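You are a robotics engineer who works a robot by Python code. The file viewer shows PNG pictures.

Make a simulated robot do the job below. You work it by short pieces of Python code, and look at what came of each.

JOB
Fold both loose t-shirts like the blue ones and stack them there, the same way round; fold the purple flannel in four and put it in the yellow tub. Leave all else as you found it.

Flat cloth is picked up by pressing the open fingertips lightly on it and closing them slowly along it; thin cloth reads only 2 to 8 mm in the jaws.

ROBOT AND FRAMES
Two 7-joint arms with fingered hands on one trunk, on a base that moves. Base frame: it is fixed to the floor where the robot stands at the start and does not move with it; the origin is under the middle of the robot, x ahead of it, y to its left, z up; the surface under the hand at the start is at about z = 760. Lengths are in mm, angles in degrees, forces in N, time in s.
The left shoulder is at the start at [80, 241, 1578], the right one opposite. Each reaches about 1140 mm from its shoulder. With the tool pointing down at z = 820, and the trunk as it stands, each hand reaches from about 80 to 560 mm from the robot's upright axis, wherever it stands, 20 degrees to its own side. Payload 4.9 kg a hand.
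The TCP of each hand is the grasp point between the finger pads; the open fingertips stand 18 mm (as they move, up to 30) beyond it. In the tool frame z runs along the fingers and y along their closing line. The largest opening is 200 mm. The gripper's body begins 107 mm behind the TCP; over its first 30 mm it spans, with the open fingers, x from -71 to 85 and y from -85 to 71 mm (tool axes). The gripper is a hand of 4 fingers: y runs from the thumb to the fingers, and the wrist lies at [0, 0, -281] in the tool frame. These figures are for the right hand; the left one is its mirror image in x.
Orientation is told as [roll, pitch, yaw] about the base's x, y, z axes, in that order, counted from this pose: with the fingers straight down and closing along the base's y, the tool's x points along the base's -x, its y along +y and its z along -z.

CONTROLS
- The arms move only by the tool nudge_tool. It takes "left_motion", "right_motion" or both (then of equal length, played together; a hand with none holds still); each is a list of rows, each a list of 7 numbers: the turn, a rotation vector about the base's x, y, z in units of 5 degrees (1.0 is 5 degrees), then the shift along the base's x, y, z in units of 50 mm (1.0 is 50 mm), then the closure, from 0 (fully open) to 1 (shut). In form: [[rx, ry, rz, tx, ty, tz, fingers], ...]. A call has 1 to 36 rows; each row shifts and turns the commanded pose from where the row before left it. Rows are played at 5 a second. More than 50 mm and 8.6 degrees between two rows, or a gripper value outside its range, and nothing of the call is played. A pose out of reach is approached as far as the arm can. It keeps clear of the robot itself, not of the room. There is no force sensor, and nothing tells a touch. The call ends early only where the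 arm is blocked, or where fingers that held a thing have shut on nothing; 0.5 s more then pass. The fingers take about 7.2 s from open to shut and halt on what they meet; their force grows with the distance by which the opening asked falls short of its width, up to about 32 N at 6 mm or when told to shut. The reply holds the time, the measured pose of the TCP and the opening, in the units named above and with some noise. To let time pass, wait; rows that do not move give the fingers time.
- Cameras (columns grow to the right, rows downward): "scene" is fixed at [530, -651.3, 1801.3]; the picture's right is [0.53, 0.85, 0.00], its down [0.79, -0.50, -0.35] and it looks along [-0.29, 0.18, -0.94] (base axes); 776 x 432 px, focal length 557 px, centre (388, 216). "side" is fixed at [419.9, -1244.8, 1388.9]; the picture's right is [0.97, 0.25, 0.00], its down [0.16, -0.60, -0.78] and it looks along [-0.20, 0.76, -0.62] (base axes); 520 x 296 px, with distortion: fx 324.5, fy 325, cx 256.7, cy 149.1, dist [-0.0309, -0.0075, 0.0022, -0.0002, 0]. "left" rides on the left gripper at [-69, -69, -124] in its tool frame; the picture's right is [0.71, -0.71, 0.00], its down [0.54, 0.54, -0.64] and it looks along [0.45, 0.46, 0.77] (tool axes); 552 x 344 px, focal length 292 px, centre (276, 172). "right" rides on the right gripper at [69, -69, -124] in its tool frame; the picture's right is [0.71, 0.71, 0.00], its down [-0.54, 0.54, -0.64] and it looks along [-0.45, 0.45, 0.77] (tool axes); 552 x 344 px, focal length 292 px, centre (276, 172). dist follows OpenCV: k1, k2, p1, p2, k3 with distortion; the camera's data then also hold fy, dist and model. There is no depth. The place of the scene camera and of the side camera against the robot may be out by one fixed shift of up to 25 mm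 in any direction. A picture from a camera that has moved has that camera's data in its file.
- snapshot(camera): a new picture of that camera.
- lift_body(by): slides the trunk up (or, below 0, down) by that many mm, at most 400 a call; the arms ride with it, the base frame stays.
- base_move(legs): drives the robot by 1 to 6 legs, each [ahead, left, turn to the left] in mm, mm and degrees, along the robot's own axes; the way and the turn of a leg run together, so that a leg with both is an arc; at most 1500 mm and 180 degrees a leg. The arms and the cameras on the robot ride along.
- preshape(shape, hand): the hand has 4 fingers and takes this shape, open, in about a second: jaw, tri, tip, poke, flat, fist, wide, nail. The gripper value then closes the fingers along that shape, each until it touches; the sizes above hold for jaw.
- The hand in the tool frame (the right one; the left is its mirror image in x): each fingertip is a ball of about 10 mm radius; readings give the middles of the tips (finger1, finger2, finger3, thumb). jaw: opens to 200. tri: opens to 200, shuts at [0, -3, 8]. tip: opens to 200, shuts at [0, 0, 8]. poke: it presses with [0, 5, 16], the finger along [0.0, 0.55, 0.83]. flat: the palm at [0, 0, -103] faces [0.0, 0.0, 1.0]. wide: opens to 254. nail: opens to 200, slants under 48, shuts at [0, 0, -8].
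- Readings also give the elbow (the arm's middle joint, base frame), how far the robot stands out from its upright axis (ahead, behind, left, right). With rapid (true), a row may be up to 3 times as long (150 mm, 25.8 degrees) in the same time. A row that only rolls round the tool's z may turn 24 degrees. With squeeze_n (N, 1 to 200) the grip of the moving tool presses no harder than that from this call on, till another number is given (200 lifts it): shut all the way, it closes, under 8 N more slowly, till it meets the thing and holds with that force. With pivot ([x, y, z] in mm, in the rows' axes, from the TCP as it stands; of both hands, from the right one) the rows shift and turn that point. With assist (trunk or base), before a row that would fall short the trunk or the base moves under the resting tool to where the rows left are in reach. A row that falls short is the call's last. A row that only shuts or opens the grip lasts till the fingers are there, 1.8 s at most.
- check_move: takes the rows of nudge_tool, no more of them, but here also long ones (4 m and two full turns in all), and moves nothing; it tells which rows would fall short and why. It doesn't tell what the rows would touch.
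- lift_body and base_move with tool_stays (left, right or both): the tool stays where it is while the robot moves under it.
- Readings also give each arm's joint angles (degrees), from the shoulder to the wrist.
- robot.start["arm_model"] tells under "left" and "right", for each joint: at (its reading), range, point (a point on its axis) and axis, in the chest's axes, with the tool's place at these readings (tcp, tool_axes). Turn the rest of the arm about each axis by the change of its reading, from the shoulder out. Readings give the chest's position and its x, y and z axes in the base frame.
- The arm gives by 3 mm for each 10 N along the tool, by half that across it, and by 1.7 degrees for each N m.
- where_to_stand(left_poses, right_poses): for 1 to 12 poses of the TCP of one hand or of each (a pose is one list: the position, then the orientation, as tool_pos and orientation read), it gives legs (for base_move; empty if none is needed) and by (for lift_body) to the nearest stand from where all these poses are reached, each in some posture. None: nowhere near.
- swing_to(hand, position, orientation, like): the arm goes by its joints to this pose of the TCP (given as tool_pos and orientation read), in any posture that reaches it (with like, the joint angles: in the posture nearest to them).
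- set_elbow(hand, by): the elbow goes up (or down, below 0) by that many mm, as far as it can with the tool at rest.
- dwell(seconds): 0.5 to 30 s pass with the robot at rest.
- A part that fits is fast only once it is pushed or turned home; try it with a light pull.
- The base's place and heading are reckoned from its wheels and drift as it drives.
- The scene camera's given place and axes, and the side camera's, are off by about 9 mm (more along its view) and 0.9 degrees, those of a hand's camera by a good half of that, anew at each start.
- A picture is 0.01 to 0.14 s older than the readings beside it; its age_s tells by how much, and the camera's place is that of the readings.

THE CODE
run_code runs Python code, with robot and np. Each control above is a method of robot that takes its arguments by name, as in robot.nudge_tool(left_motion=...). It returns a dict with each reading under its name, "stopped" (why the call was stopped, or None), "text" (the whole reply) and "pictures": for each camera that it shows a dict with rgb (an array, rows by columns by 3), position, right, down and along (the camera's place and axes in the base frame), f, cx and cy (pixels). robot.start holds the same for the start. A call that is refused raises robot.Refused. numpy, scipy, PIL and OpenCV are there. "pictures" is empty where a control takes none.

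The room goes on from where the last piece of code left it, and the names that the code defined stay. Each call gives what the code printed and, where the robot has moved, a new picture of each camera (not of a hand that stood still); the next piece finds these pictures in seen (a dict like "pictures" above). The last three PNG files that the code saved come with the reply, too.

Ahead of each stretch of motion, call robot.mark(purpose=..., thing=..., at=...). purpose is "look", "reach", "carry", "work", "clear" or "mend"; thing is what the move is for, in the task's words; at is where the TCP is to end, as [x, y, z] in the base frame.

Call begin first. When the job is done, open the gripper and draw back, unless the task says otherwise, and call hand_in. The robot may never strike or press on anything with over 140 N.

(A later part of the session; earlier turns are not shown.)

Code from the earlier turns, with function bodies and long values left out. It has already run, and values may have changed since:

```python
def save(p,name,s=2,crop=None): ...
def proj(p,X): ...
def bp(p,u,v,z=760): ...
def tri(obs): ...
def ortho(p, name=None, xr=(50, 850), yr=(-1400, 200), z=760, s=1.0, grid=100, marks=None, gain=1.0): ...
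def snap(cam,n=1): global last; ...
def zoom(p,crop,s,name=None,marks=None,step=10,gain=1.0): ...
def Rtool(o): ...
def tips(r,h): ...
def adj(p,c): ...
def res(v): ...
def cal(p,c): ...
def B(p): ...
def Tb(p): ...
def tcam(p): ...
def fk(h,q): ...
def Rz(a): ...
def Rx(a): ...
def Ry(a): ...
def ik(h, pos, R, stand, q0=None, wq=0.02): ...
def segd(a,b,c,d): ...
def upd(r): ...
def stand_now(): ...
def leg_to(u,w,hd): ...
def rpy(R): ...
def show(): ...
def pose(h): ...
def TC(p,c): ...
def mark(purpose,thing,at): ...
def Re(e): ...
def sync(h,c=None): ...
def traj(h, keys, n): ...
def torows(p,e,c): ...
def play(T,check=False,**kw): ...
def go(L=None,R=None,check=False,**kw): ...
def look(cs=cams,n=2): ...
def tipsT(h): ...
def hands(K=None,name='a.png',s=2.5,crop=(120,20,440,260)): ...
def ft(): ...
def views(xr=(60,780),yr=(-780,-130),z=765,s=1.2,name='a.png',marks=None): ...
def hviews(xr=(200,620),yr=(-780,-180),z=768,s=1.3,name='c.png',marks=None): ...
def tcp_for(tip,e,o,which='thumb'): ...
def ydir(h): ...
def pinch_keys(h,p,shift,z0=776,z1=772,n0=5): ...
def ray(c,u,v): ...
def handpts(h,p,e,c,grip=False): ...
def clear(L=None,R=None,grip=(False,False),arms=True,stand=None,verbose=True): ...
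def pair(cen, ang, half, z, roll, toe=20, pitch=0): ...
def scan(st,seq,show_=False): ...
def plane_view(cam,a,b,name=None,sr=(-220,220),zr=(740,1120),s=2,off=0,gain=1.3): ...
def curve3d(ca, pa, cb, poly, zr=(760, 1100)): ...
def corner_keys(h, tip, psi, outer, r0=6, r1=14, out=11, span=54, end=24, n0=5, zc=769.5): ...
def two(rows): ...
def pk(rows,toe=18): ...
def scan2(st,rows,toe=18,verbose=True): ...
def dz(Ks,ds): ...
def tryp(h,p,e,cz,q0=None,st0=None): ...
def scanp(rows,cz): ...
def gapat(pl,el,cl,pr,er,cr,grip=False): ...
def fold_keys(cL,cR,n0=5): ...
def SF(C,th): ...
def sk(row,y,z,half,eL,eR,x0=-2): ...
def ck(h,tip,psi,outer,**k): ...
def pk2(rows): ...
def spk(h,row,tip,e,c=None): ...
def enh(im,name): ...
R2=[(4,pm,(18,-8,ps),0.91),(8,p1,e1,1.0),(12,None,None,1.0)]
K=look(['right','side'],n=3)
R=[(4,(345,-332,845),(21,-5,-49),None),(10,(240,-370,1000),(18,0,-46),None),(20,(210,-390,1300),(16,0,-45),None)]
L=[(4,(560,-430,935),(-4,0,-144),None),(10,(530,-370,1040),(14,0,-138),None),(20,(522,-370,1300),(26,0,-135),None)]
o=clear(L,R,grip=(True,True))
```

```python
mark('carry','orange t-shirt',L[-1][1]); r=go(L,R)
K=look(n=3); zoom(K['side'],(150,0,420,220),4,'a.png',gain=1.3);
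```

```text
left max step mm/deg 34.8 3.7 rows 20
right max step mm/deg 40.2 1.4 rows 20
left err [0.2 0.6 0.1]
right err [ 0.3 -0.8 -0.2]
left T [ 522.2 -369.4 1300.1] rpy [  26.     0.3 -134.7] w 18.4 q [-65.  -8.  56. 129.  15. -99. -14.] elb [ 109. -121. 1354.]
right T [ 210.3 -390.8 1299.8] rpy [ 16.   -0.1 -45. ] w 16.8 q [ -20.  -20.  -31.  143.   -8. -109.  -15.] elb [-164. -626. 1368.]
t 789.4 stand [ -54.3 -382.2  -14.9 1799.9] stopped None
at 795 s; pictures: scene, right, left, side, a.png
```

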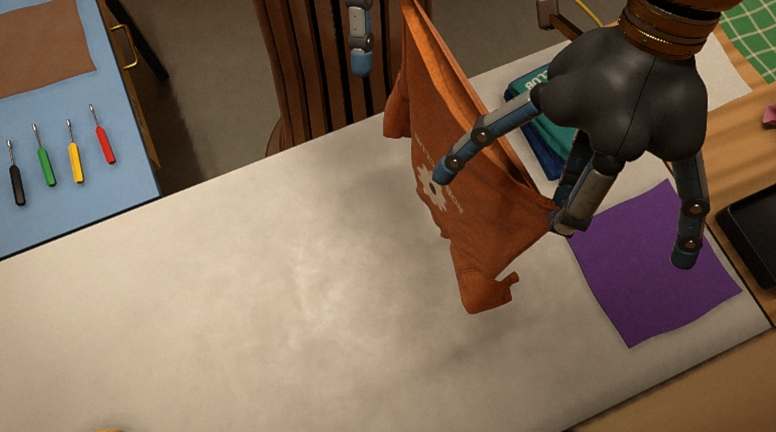

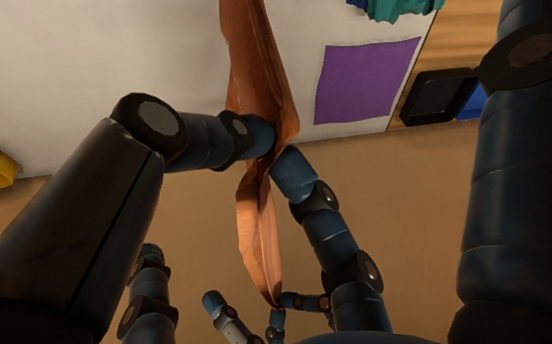

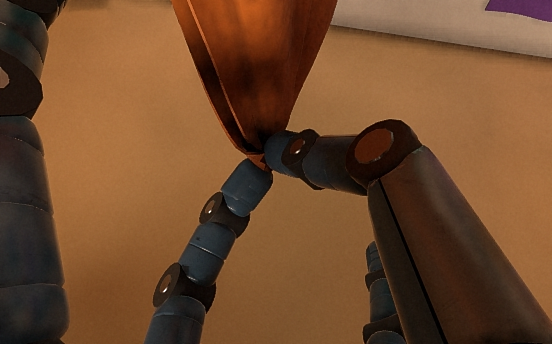

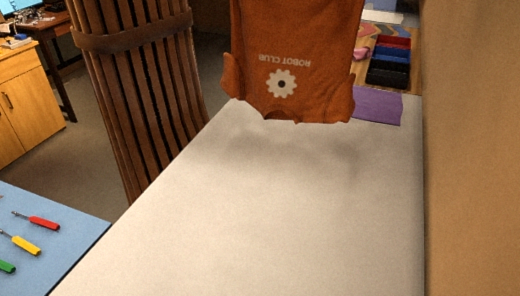

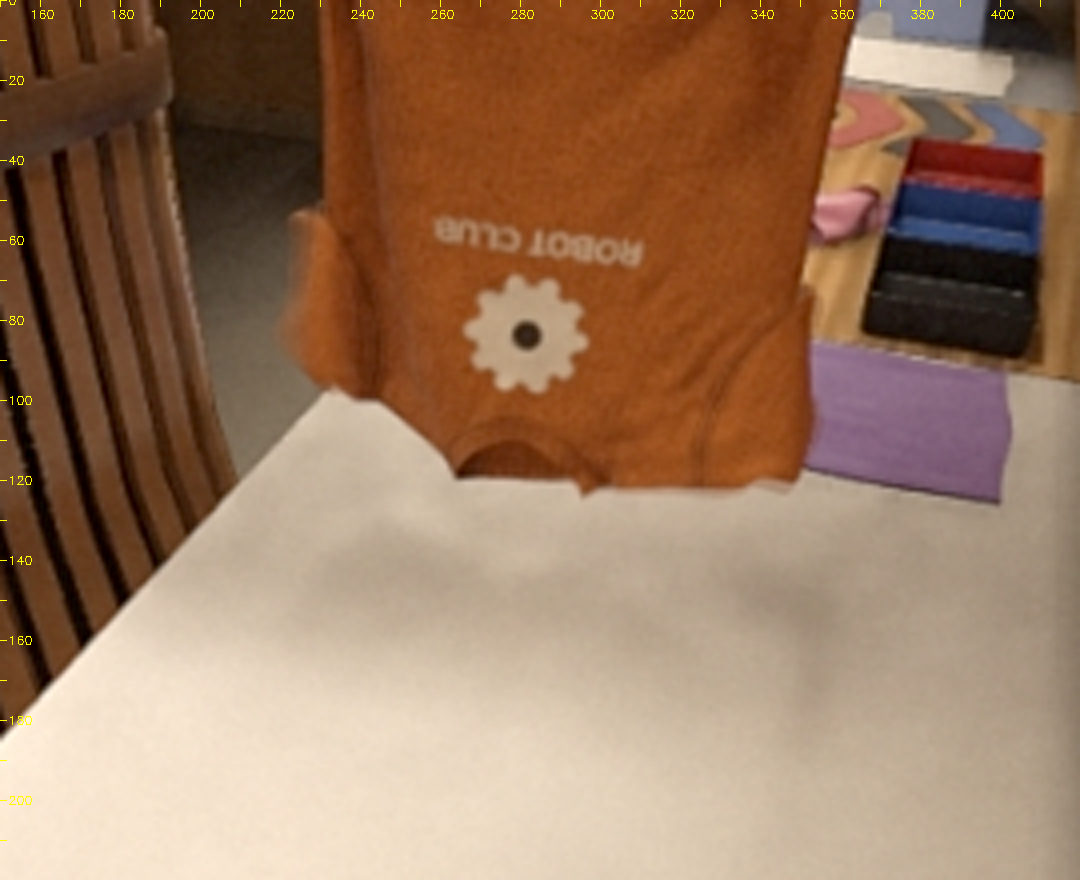

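```python
K=look(n=4)
enh(zoom(K['scene'],(360,0,580,330),3.3,None,gain=1.6),'a.png'); enh(zoom(K['side'],(205,30,285,130),10,None,gain=1.6),'b.png'); enh(zoom(K['right'],(190,0,330,160),6,None,gain=1.6),'c.png')
```

```text
at 795 s; pictures: a.png, b.png, c.png
```

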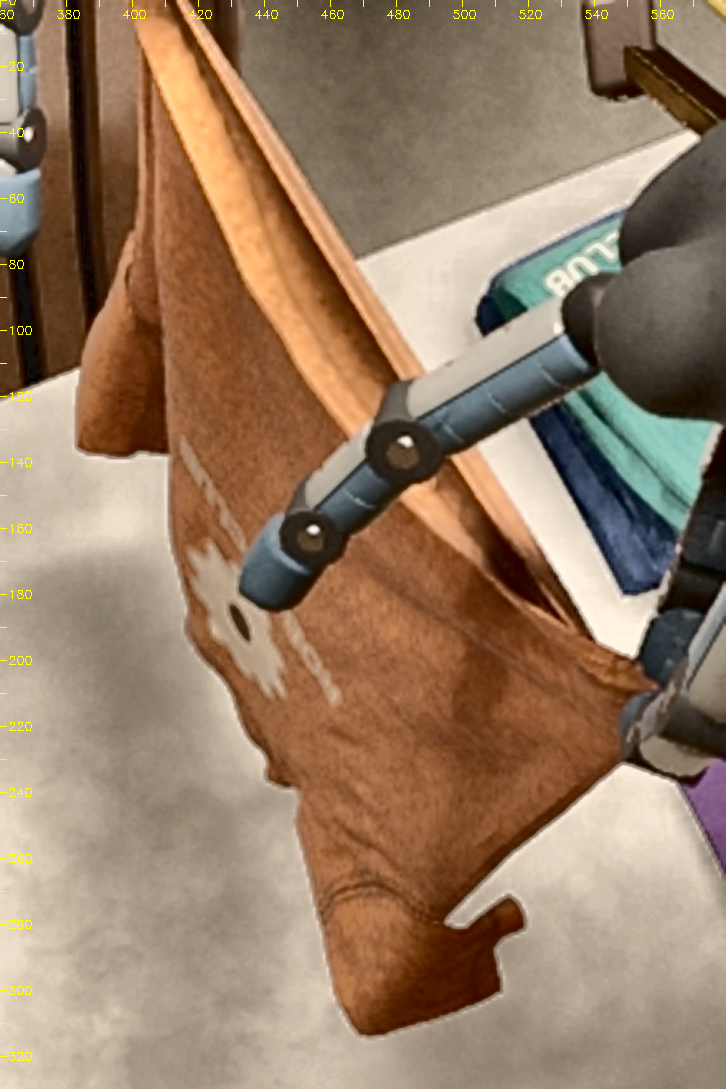

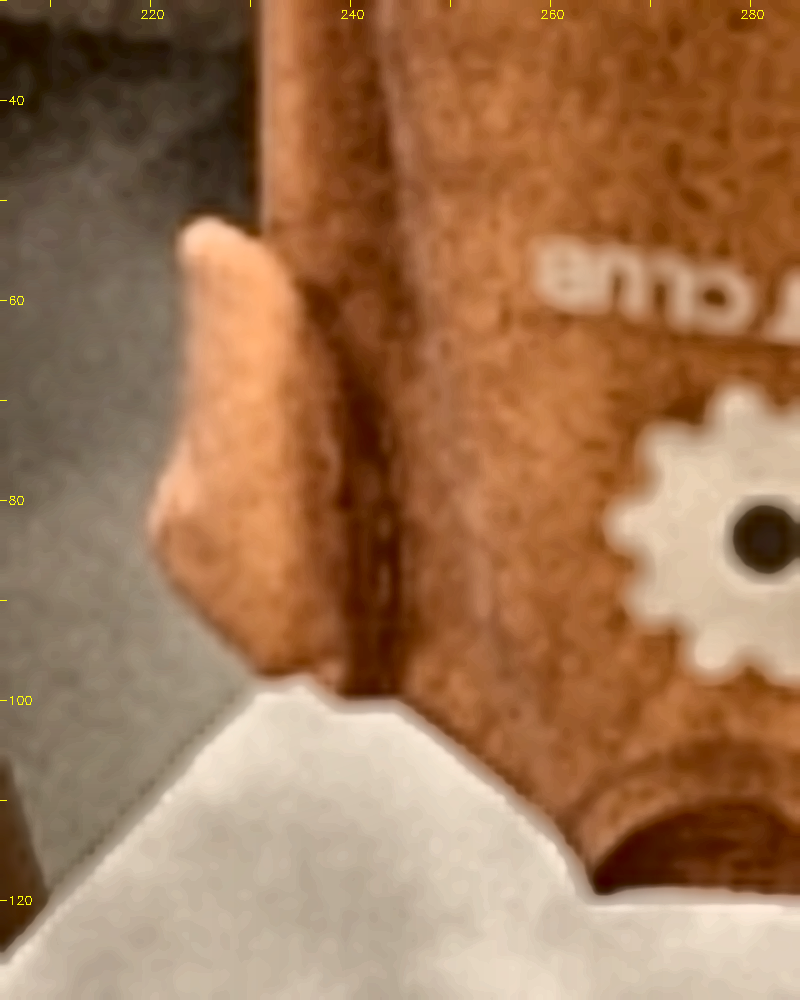

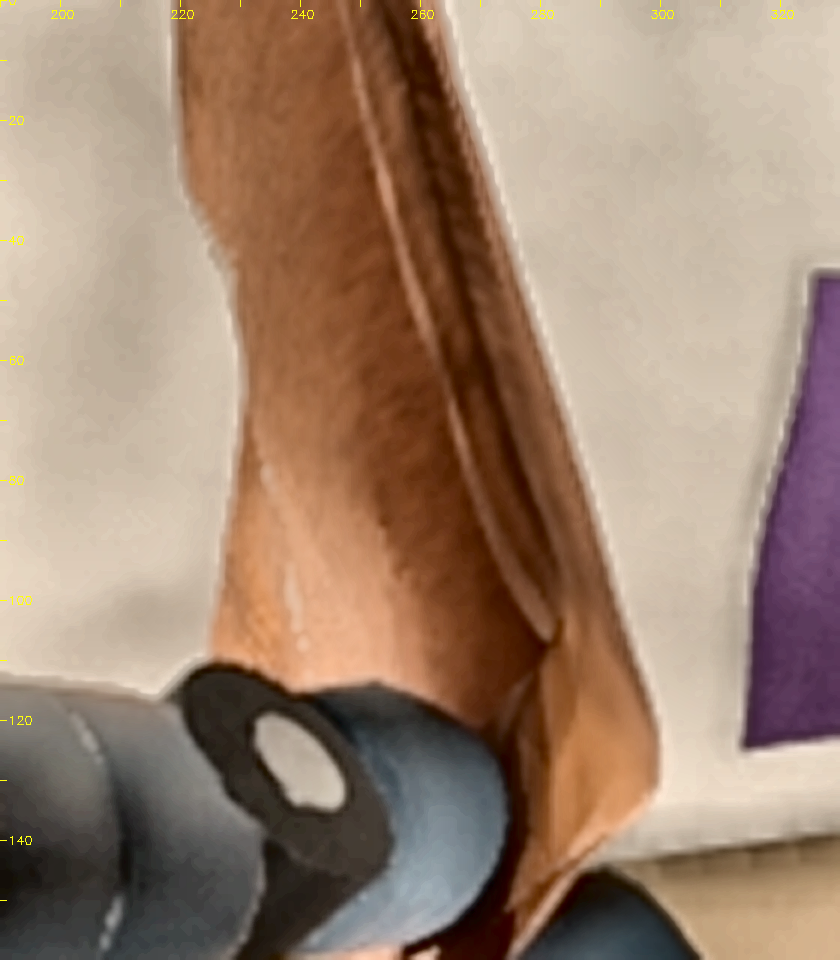

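```python
print(tri([(K['scene'],384,135),(K['side'],220,83)]),tri([(K['scene'],443,239),(K['side'],296,123)]),tri([(K['scene'],472,314),(K['side'],349,122)]))
L=[(6,(525,-262,1292),(26,0,-135),None),(9,(525,-262,1235),(24,0,-135),None),(14,(525,-360,1135),(18,0,-135),None),(20,(525,-490,1012),(10,0,-135),None)]
R=[(6,(205,-262,1292),(18,0,-45),None),(9,(205,-262,1235),(16,0,-45),None),(14,(205,-360,1135),(14,0,-45),None),(20,(205,-490,1012),(12,0,-45),None)]
o=clear(L,R,grip=(True,True)); print(o[:,6].round(),o[:,8].round()); go(L,R,check=True);
```

```text
(array([ 190. , -429.8,  948.4]), [23.45938775919825, 23.45938775919831]) (array([ 393.9, -389.7,  844.1]), [2.5401943656678503, 2.5401943656679773]) (array([ 542.5, -411.7,  898.7]), [1.0479352192482874, 1.0479352192481695])
gap [ 97  97  98  95  82  72  69  76  82  84  89  95 102 109 109 110 110 111 112 113 113]
zmin 990.0 990.0
ikerr 0.0 0.0 L j6 -99.0 -76.0 j7 -20.0 -13.0 R j6 -109.0 -71.0 j7 -29.0 7.0
[-99. -99. -98. -98. -97. -97. -96. -95. -92. -89. -88. -87. -86. -85. -84. -83. -82. -80. -78. -77. -76.] [-109. -109. -109. -109. -108. -108. -107. -106. -103. -101.  -98.  -95.  -92.  -89.  -86.  -83.  -79.  -76.  -73.  -71.  -71.]
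left max step mm/deg 39.1 1.8 rows 20
right max step mm/deg 39.1 0.8 rows 20
every row is in reach
left fingertips at the last pose, as now bent (base frame): [[363.0, -632.0, 1006.0], [460.0, -568.0, 1011.0], [547.0, -491.0, 1007.0], [448.0, -553.0, 1006.0]]
right fingertips at the last pose, as now bent (base frame): [[60.0, -416.0, 1012.0], [145.0, -513.0, 1011.0], [215.0, -620.0, 1010.0], [128.0, -526.0, 1005.0]]
at 795 s; pictures: scene, side
```

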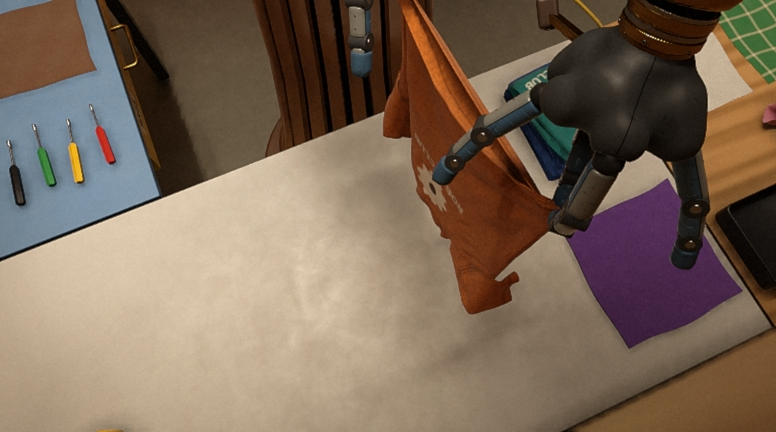

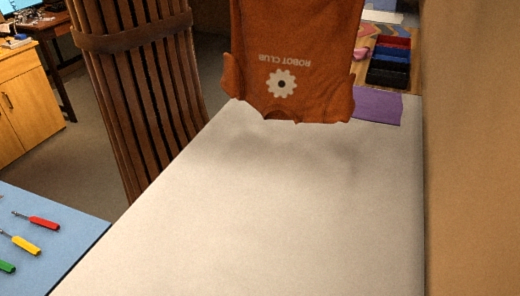

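```python
L=[(7,(528,-262,1285),(26,0,-135),None),(11,(528,-262,1224),(24,0,-135),None),(16,(528,-355,1125),(18,0,-135),None),(22,(528,-485,1005),(10,0,-135),None)]
R=[(7,(209,-262,1285),(18,0,-45),None),(11,(209,-262,1224),(16,0,-45),None),(16,(209,-355,1125),(14,0,-45),None),(22,(209,-485,1005),(12,0,-45),None)]
mark('work','orange t-shirt',L[-1][1]); r=go(L,R)
K=look(n=3); zoom(K['side'],(150,20,420,220),4,'a.png',gain=1.3);
```

```text
left max step mm/deg 38.7 1.8 rows 22
right max step mm/deg 38.7 0.7 rows 22
left err [-0.4 -0.8  0.3]
right err [-0.2 -1.8  0.6]
left T [ 527.6 -485.8 1005.3] rpy [  10.2    0.2 -134.9] w 18.4 q [-64.   9.  52.  79.  -4. -75. -17.] elb [ 134. -259. 1362.]
right T [ 208.8 -486.8 1005.6] rpy [ 12.2   0.3 -45. ] w 16.8 q [-21. -28. -10. 109.   2. -70. -30.] elb [-217. -648. 1387.]
t 800.8 stand [ -54.3 -382.2  -14.9 1799.5] stopped None
at 801 s; pictures: scene, right, left, side, a.png
```

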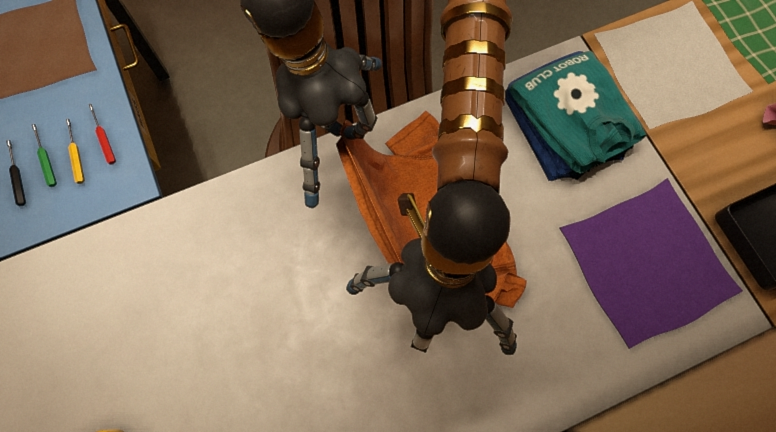

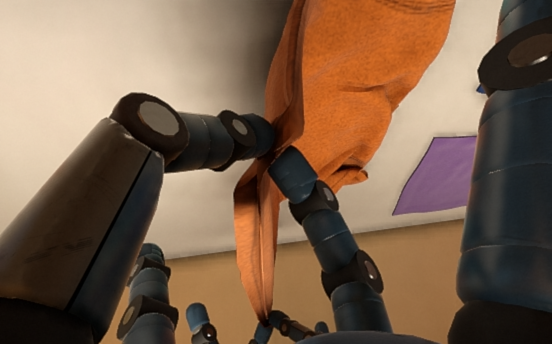

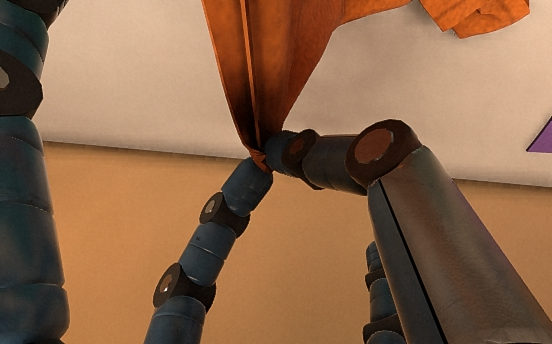

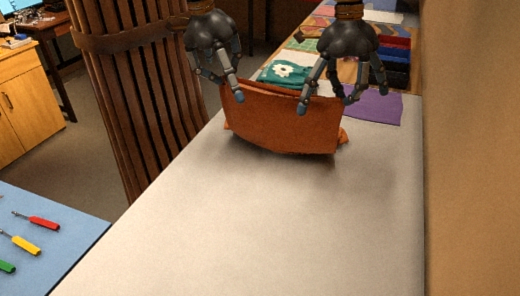

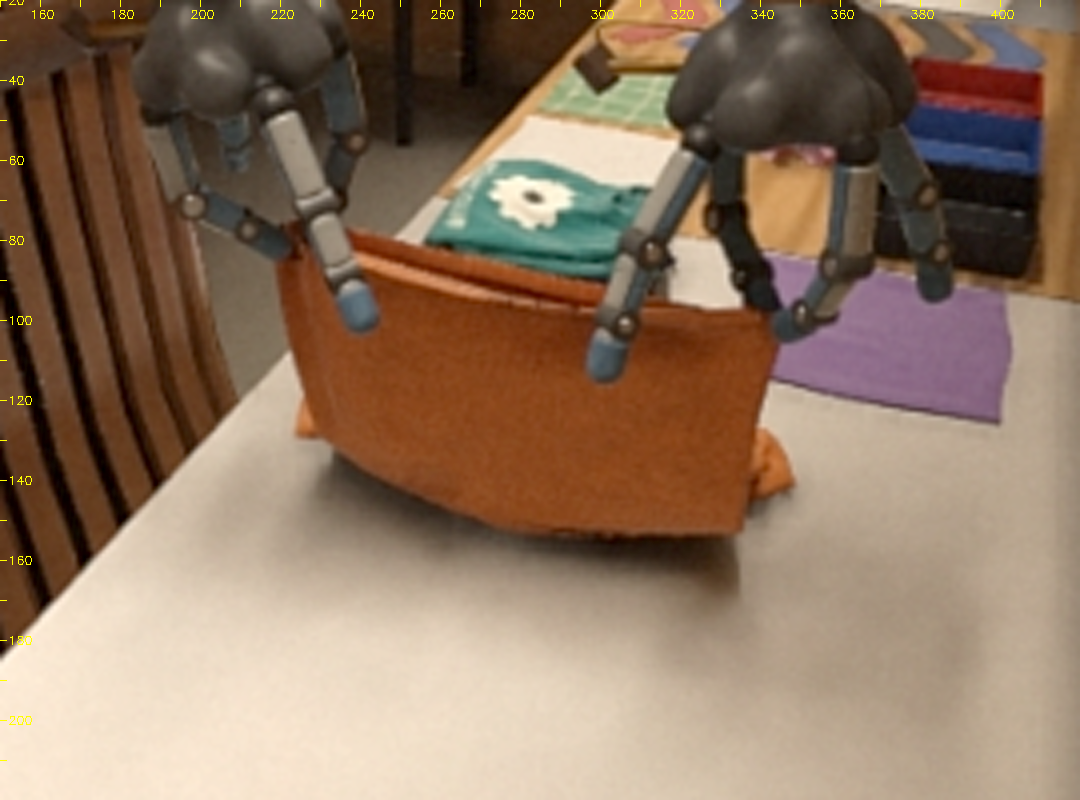

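```python
mark('work','orange t-shirt',(528,-720,797))
upd(robot.lift_body(by=-230,tool_stays='both')); show(); sync('left'); sync('right')
L=[(5,(528,-610,900),(4,0,-135),None),(11,(528,-722,797),(-4,0,-135),None)]
R=[(5,(208,-610,900),(12,0,-45),None),(11,(208,-722,797),(12,0,-45),None)]
o=clear(L,R,grip=(True,True))
if o[:,1].min()>15 and o[:,4:6].max()<2: r=go(L,R)
K=look(n=3); ortho(K['scene'],'a.png',xr=(50,720),yr=(-900,-100),z=768,s=1.6,gain=1.2); zoom(K['side'],(150,60,420,280),4,'b.png',gain=1.3);
```

```text
left T [ 527.2 -485.1 1006.2] rpy [  10.1    0.2 -134.9] w 18.4 q [ -64.   13.   50.  108.   -8. -106.  -19.] elb [ 139. -287. 1141.]
right T [ 208.9 -486.9 1006.1] rpy [ 11.8   0.1 -45. ] w 16.8 q [ -21.  -28.  -14.  140.   -1. -103.  -27.] elb [-212. -643. 1156.]
t 804.9 stand [ -54.3 -382.2  -14.9 1570.8] stopped None
gap [ 64  68  78  93 111 121 123 126 128 128 128 128]
zmin 776.0 775.0
ikerr 9.0 0.0 L j6 -106.0 -63.0 j7 -19.0 2.0 R j6 -103.0 -77.0 j7 -61.0 -27.0
at 805 s; pictures: scene, side, a.png, b.png
```

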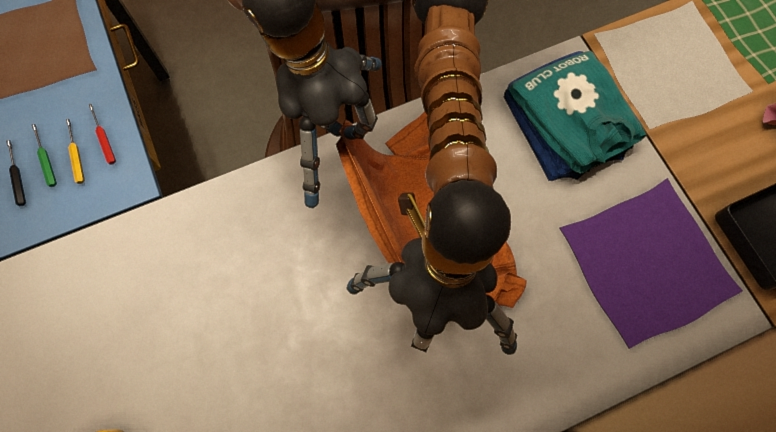

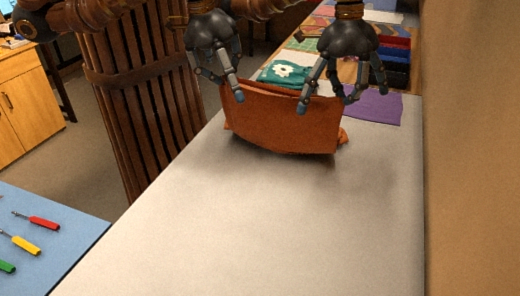

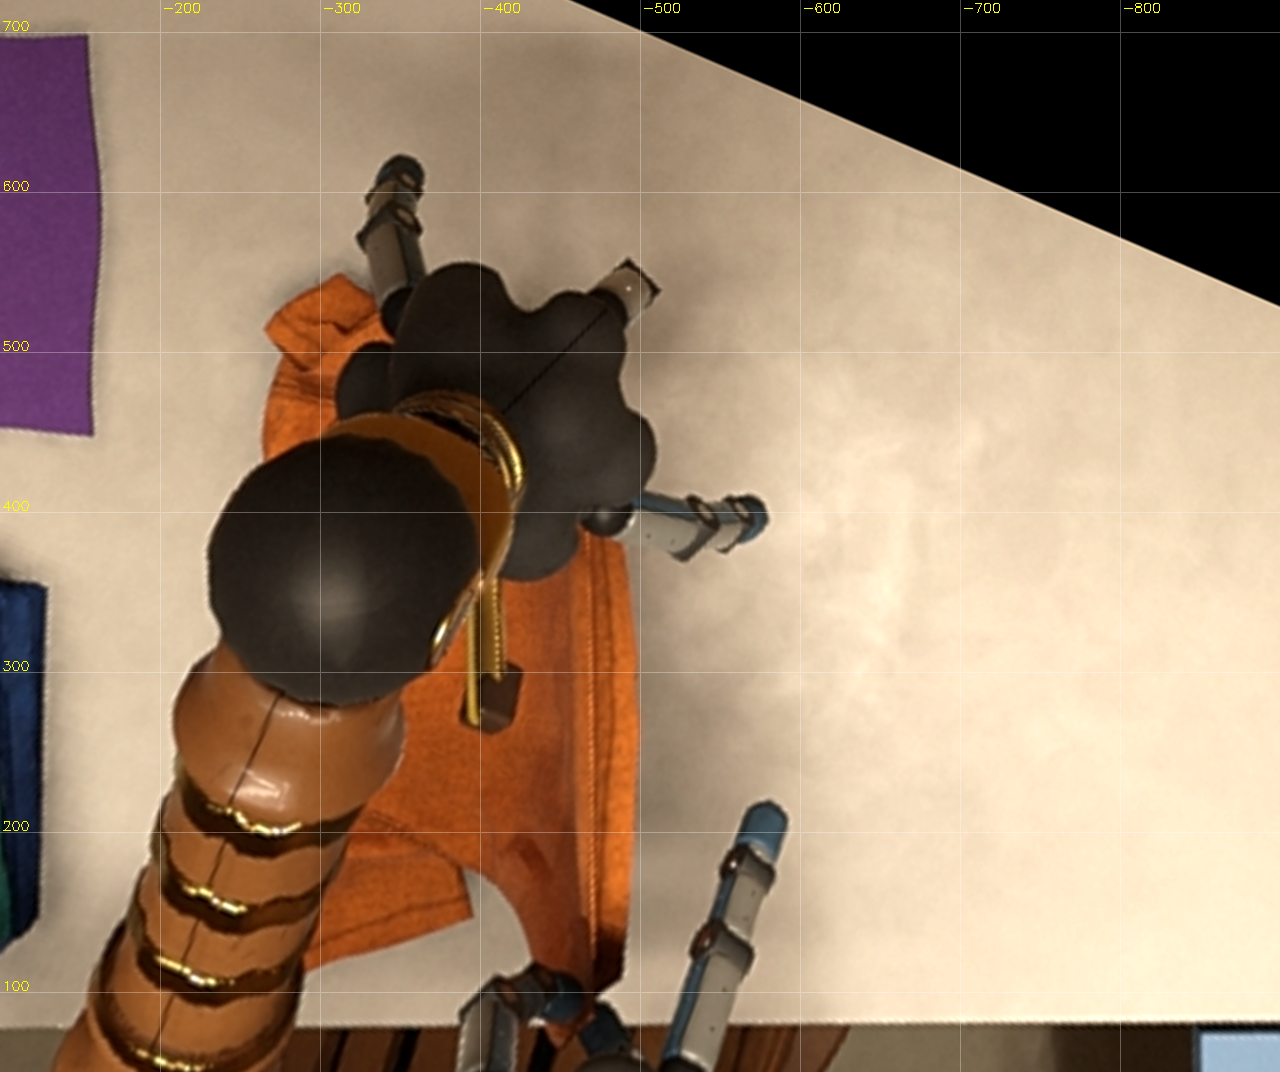

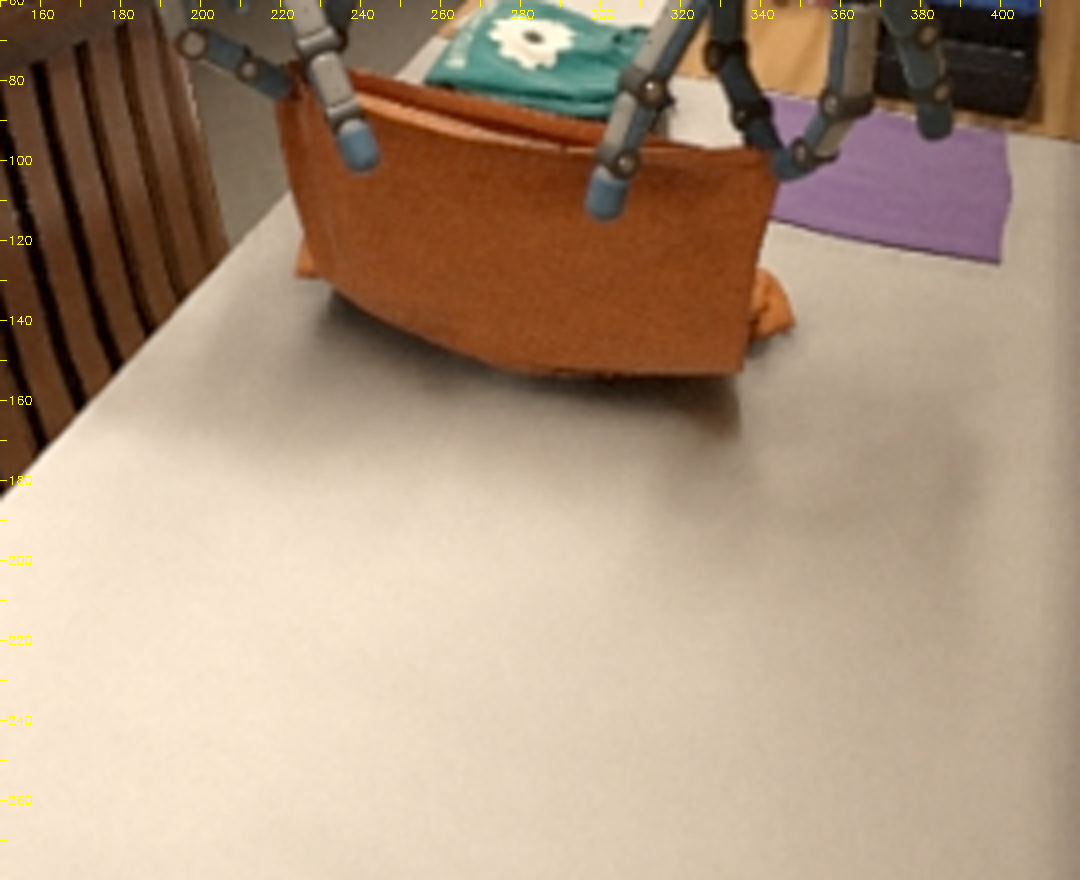

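```python
L=[(5,(524,-610,900),(6,0,-135),None),(11,(521,-722,795),(3,0,-135),None)]
R=[(5,(204,-610,900),(12,0,-45),None),(11,(201,-722,795),(12,0,-45),None)]
o=clear(L,R,grip=(True,True))
if o[:,1].min()>15 and o[:,4:6].max()<2: r=go(L,R)
K=look(n=3); ortho(K['scene'],'a.png',xr=(50,720),yr=(-900,-100),z=768,s=1.6,gain=1.2); zoom(K['side'],(150,60,420,280),4,'b.png',gain=1.3);
```

```text
gap [ 64  69  80  96 112 118 119 120 121 122 122 123]
zmin 774.0 773.0
ikerr 0.0 0.0 L j6 -106.0 -67.0 j7 -19.0 -3.0 R j6 -103.0 -76.0 j7 -61.0 -27.0
left max step mm/deg 43.0 1.1 rows 11
right max step mm/deg 42.6 0.1 rows 11
left err [ 1.1  0.2 -0.9]
right err [ 0.   0.9 -1. ]
left T [ 522.1 -721.8  794.1] rpy [   3.    -0.1 -134.9] w 18.8 q [-49.  42.  40.  32. -27. -66.  -3.] elb [ 249. -448. 1259.]
right T [ 201.  -721.1  794. ] rpy [ 12.    0.1 -44.9] w 16.8 q [-17. -30.  18. 111.  20. -77. -62.] elb [-230. -656. 1164.]
t 808.5 stand [ -54.3 -382.2  -14.9 1570.3] stopped None
at 809 s; pictures: scene, right, left, side, a.png, b.png
```

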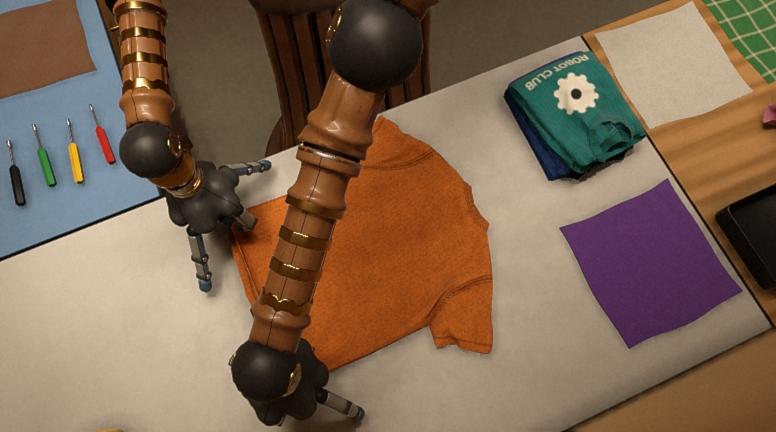

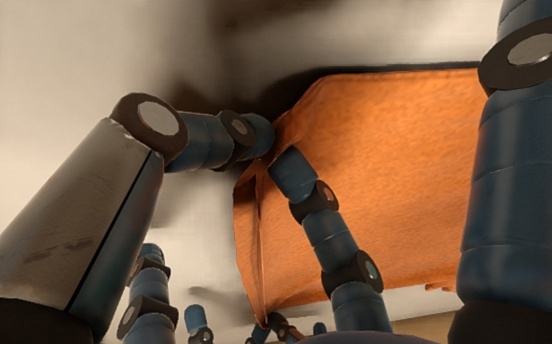

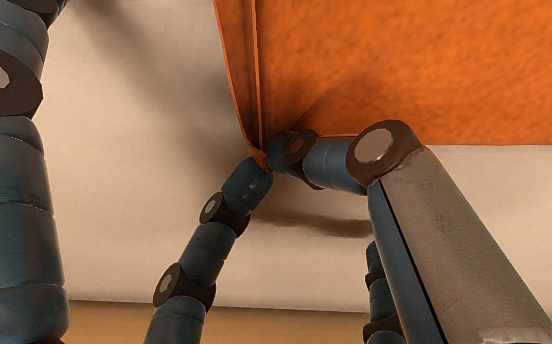

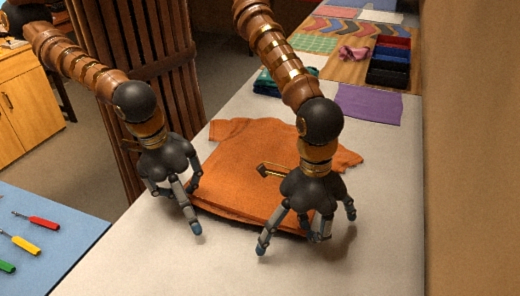

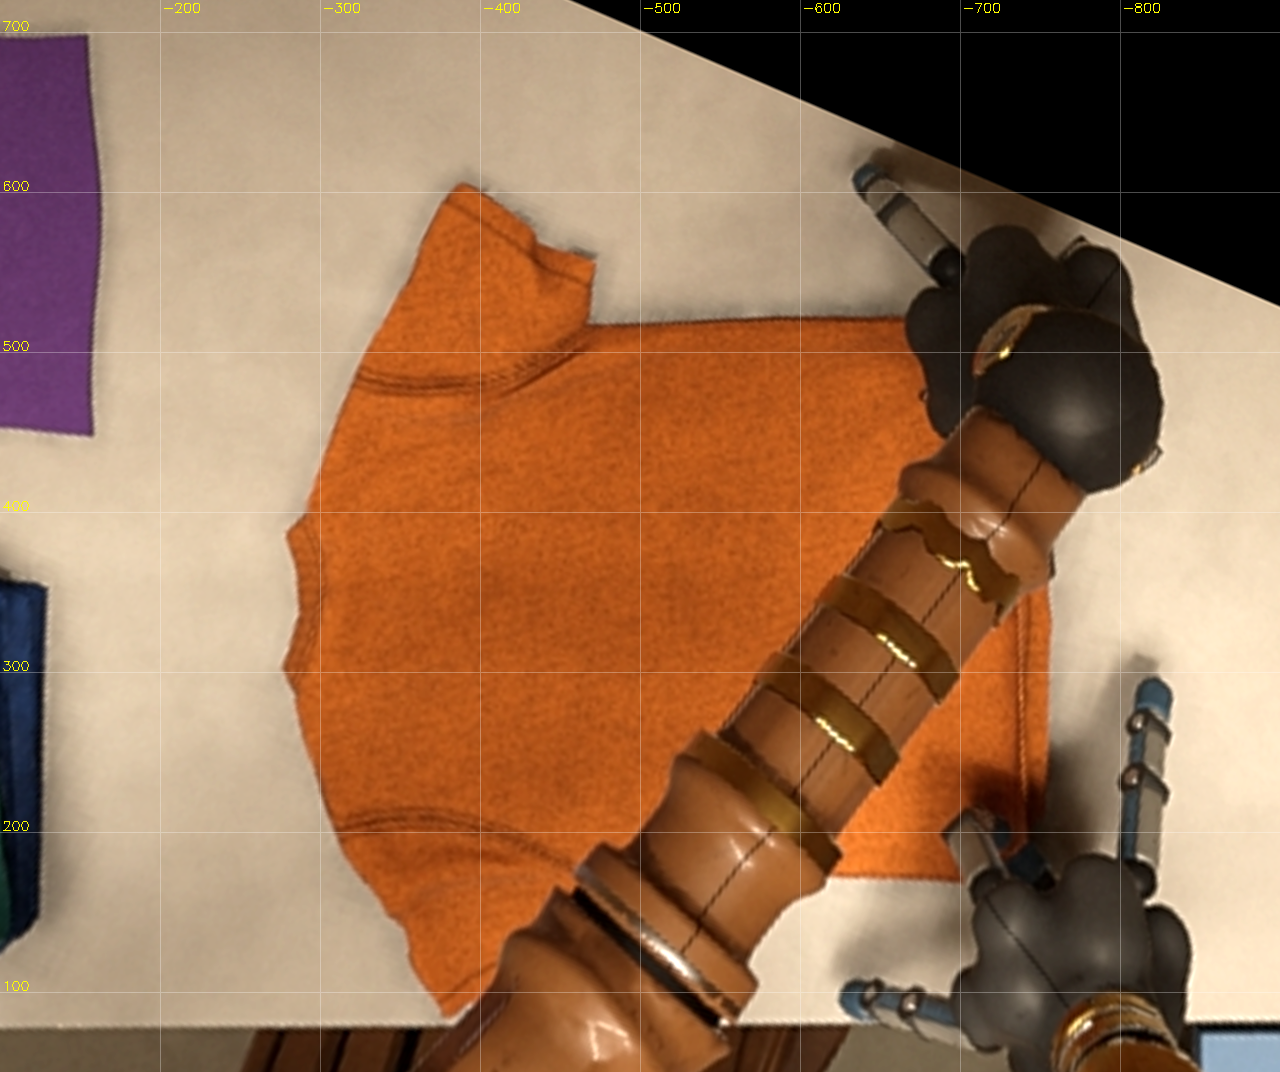

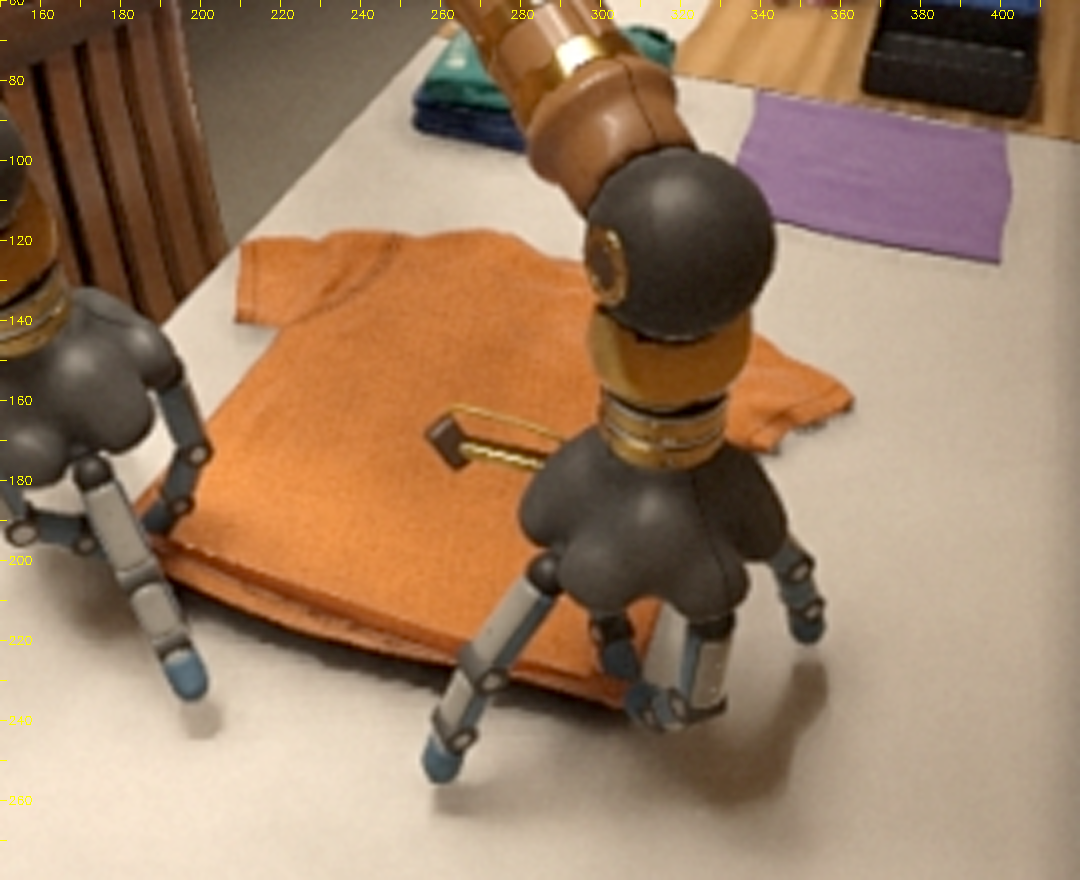

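```python
ck_=corner_keys('left',(86,-378),-112,'thumb',r0=4,r1=9,n0=24)
L=[(3,(524,-728,793),(3,0,-135),0.86),(6,(520,-725,840),(3,0,-135),0.83),(13,(330,-520,875),(3,0,-124),0.83),(20,ck_[0][1]+[6,-3,45],ck_[0][2],0.83)]
print(ck_)
o=clear(L+ck_,None,grip=(False,True)); go(L+ck_,None,check=True);
```

```text
[(24, array([ 100.3, -383.8,  779.9]), (4, 0, -112), 0.83), (28, array([ 108.4, -387. ,  777.2]), (5.5, 0, -112), 0.915), (32, array([ 117.2, -390.6,  777.1]), (9, 0, -112), 1.0), (36, None, None, 1.0)]
gap [111 112 113 114 115 116 115 107  91  78  79  55  33  35  53  67  58  67  86 104 113 114 115 116 116 115 113 111 109 107 105 103 102 102 102 102 102]
zmin 755.0 773.0
ikerr 0.0 0.0 L j6 -98.0 -65.0 j7 -5.0 75.0 R j6 -76.0 -76.0 j7 -61.0 -61.0
left max step mm/deg 52.3 2.3 rows 36
every row is in reach
left fingertips at the last pose, as now bent (base frame): [[8.0, -509.0, 770.0], [72.0, -412.0, 775.0], [123.0, -307.0, 770.0], [55.0, -402.0, 770.0]]
at 809 s; pictures: scene, side
```

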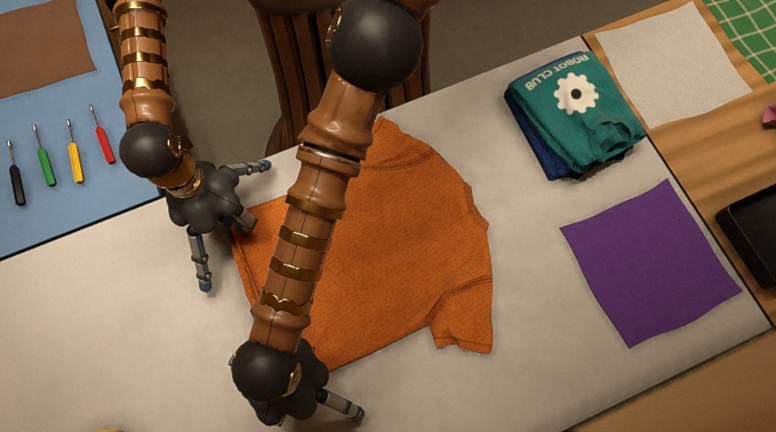

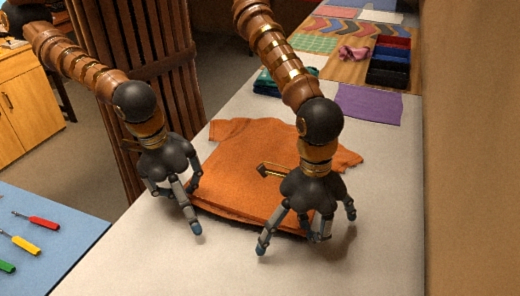

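```python
L=[(3,(524,-728,793),(3,0,-135),0.86),(6,(520,-720,840),(3,0,-135),0.83),(14,(350,-480,875),(3,0,-124),0.83),(22,ck_[0][1]+[6,-3,45],ck_[0][2],0.83)]
o=clear(L,None,grip=(False,True))
mark('reach','orange t-shirt',L[-1][1]); r=go(L,None)
K=look(n=3); ortho(K['scene'],'a.png',xr=(50,720),yr=(-900,-100),z=768,s=1.6,gain=1.2); hands(K,'b.png')
print(proj(K['left'],np.array([86,-378,765.])))
```

```text
gap [111 112 113 114 115 116 115 109 100  96 102  87  74  74  79  86  99  85  79  85  97 108 113]
zmin 772.0 773.0
ikerr 0.0 0.0 L j6 -97.0 -65.0 j7 -6.0 69.0 R j6 -76.0 -76.0 j7 -61.0 -61.0
left max step mm/deg 47.9 2.0 rows 22
left err [0.3 1.8 0.2]
left T [ 106.5 -384.9  825.1] rpy [   4.2    0.3 -111.9] w 35.2 q [-84. -32.   5. 119.  -2. -86.  73.] elb [ 117.   26. 1167.]
right T [ 200.8 -720.2  794.3] rpy [ 12.    0.1 -44.9] w 16.8 q [-17. -30.  18. 111.  20. -77. -62.] elb [-228. -655. 1162.]
t 813.6 stand [ -54.3 -382.2  -14.9 1569.8] stopped None
[295.5  89.5]
at 814 s; pictures: scene, left, side, a.png, b.png
```

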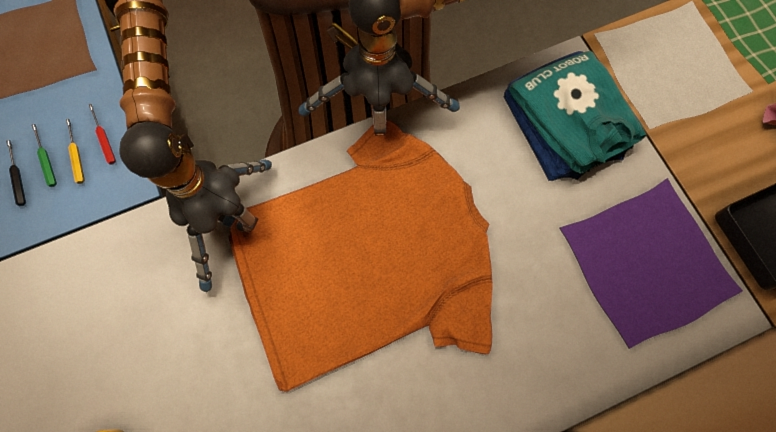

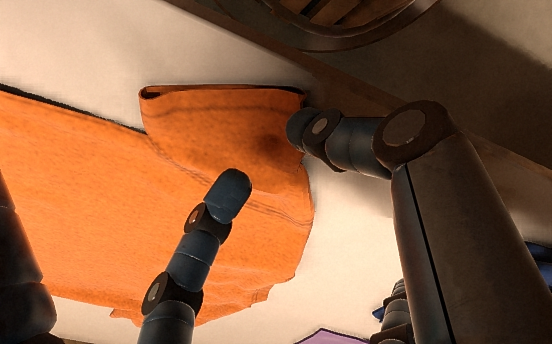

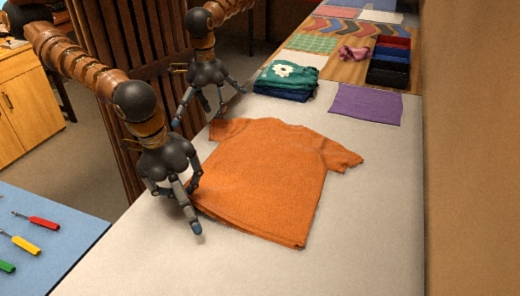

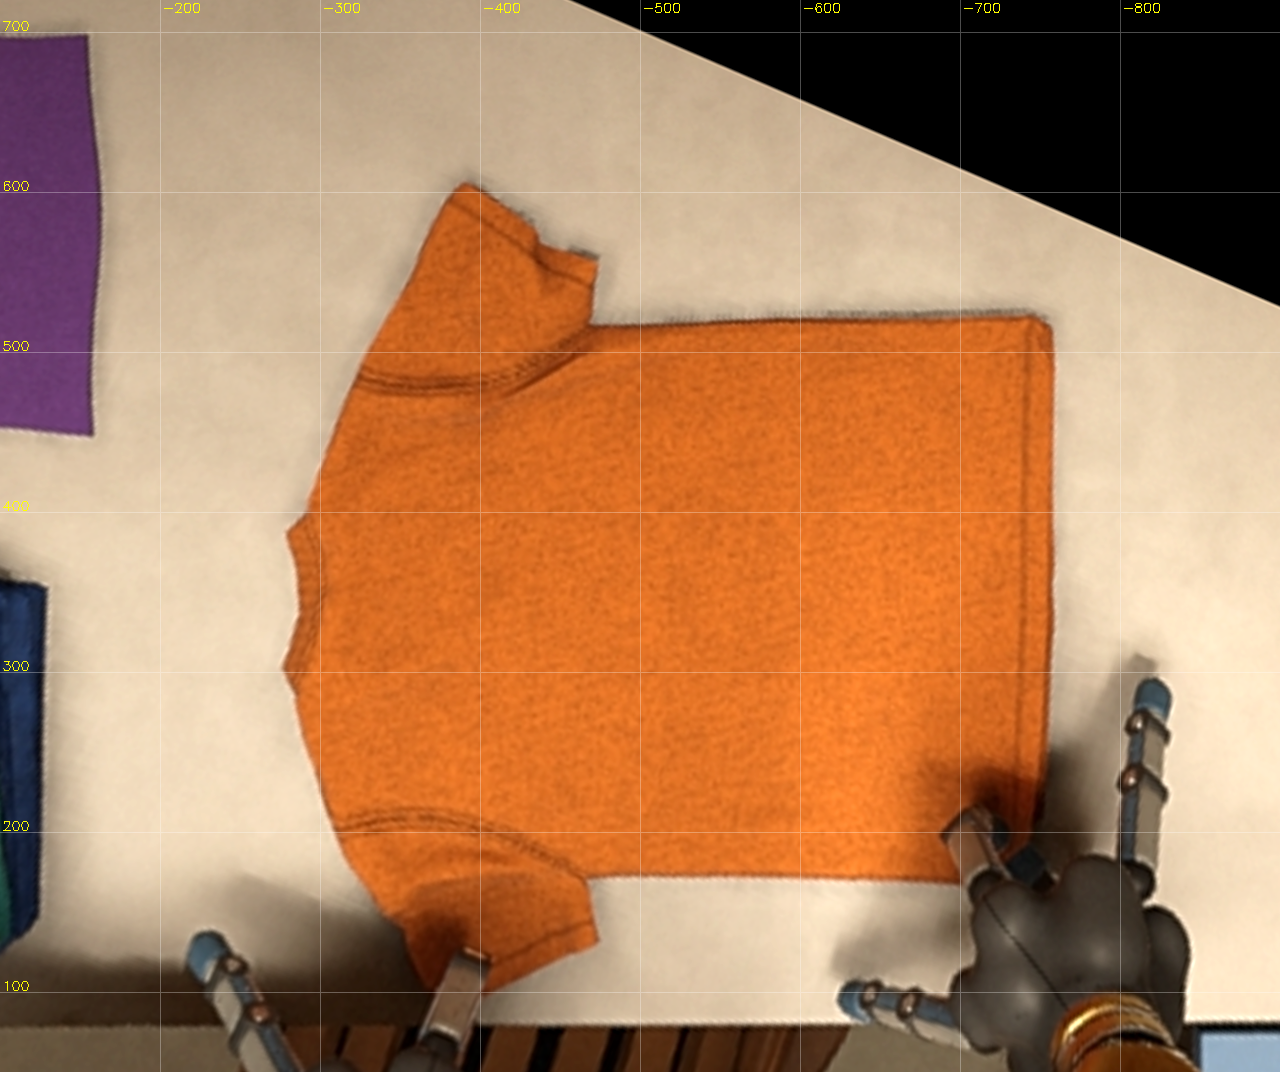

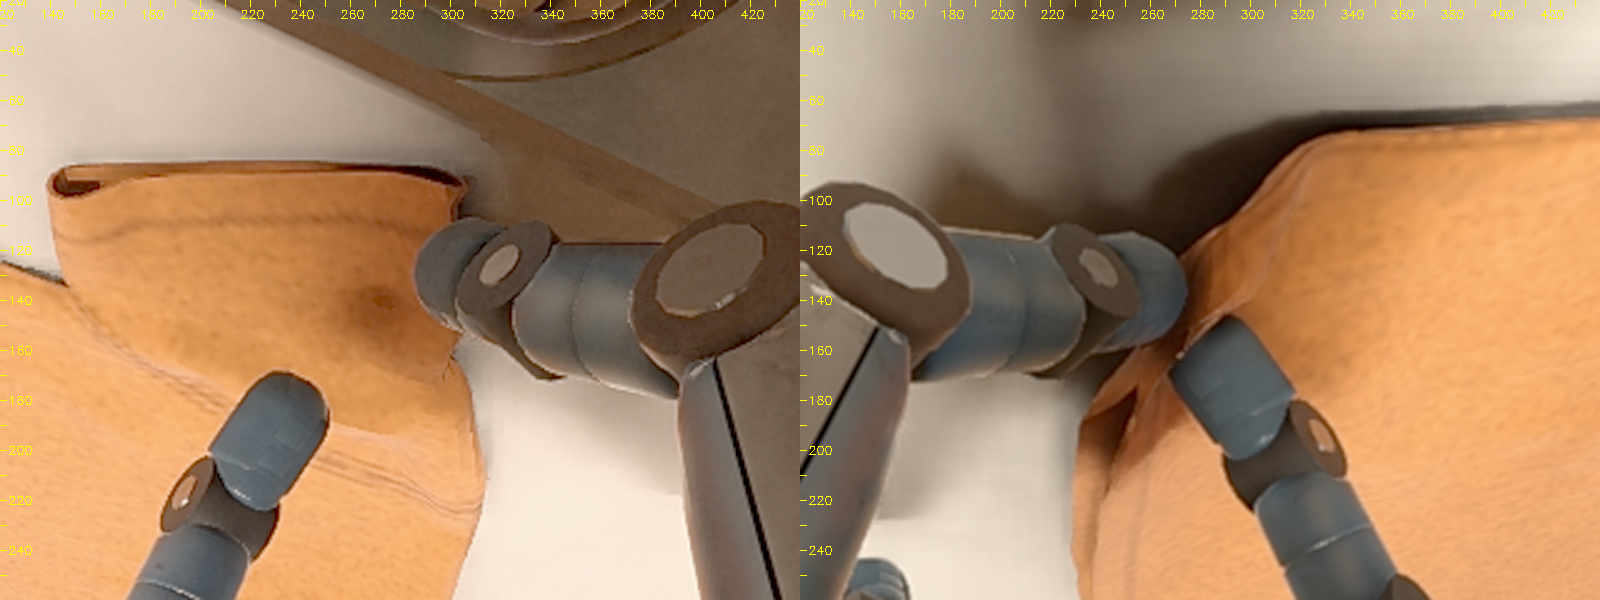

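```python
t=bp(K['left'],304,91,767); print(t)
L=corner_keys('left',(t[0]+1,t[1]-5),-110,'thumb',r0=4,r1=10,n0=4)
o=clear(L,None,grip=(False,True))
mark('reach','orange t-shirt',L[-2][1]); r=go(L,None,squeeze_n=9)
K=look(['left','right'],n=2); hands(K,'b.png');
```

```text
[  83.7 -373.1  767. ]
gap [113 113 113 113 113 112 110 108 106 104 102 101 100 100 100 100 100]
zmin 755.0 773.0
ikerr 0.0 0.0 L j6 -86.0 -78.0 j7 73.0 79.0 R j6 -76.0 -76.0 j7 -61.0 -61.0
left max step mm/deg 15.6 1.4 rows 16
left err [-0.4  0.6 -0.5]
left T [ 115.7 -389.   776.8] rpy [  10.    -0.1 -110.2] w 19.6 q [-83. -31.   2. 111.  -9. -78.  78.] elb [ 112.   21. 1165.]
right T [ 201.1 -720.4  794. ] rpy [ 12.    0.1 -44.9] w 16.8 q [-17. -30.  18. 111.  20. -77. -62.] elb [-228. -655. 1162.]
t 818.0 stand [ -54.3 -382.2  -14.9 1569.7] stopped None
at 820 s; pictures: scene, left, side, b.png
```

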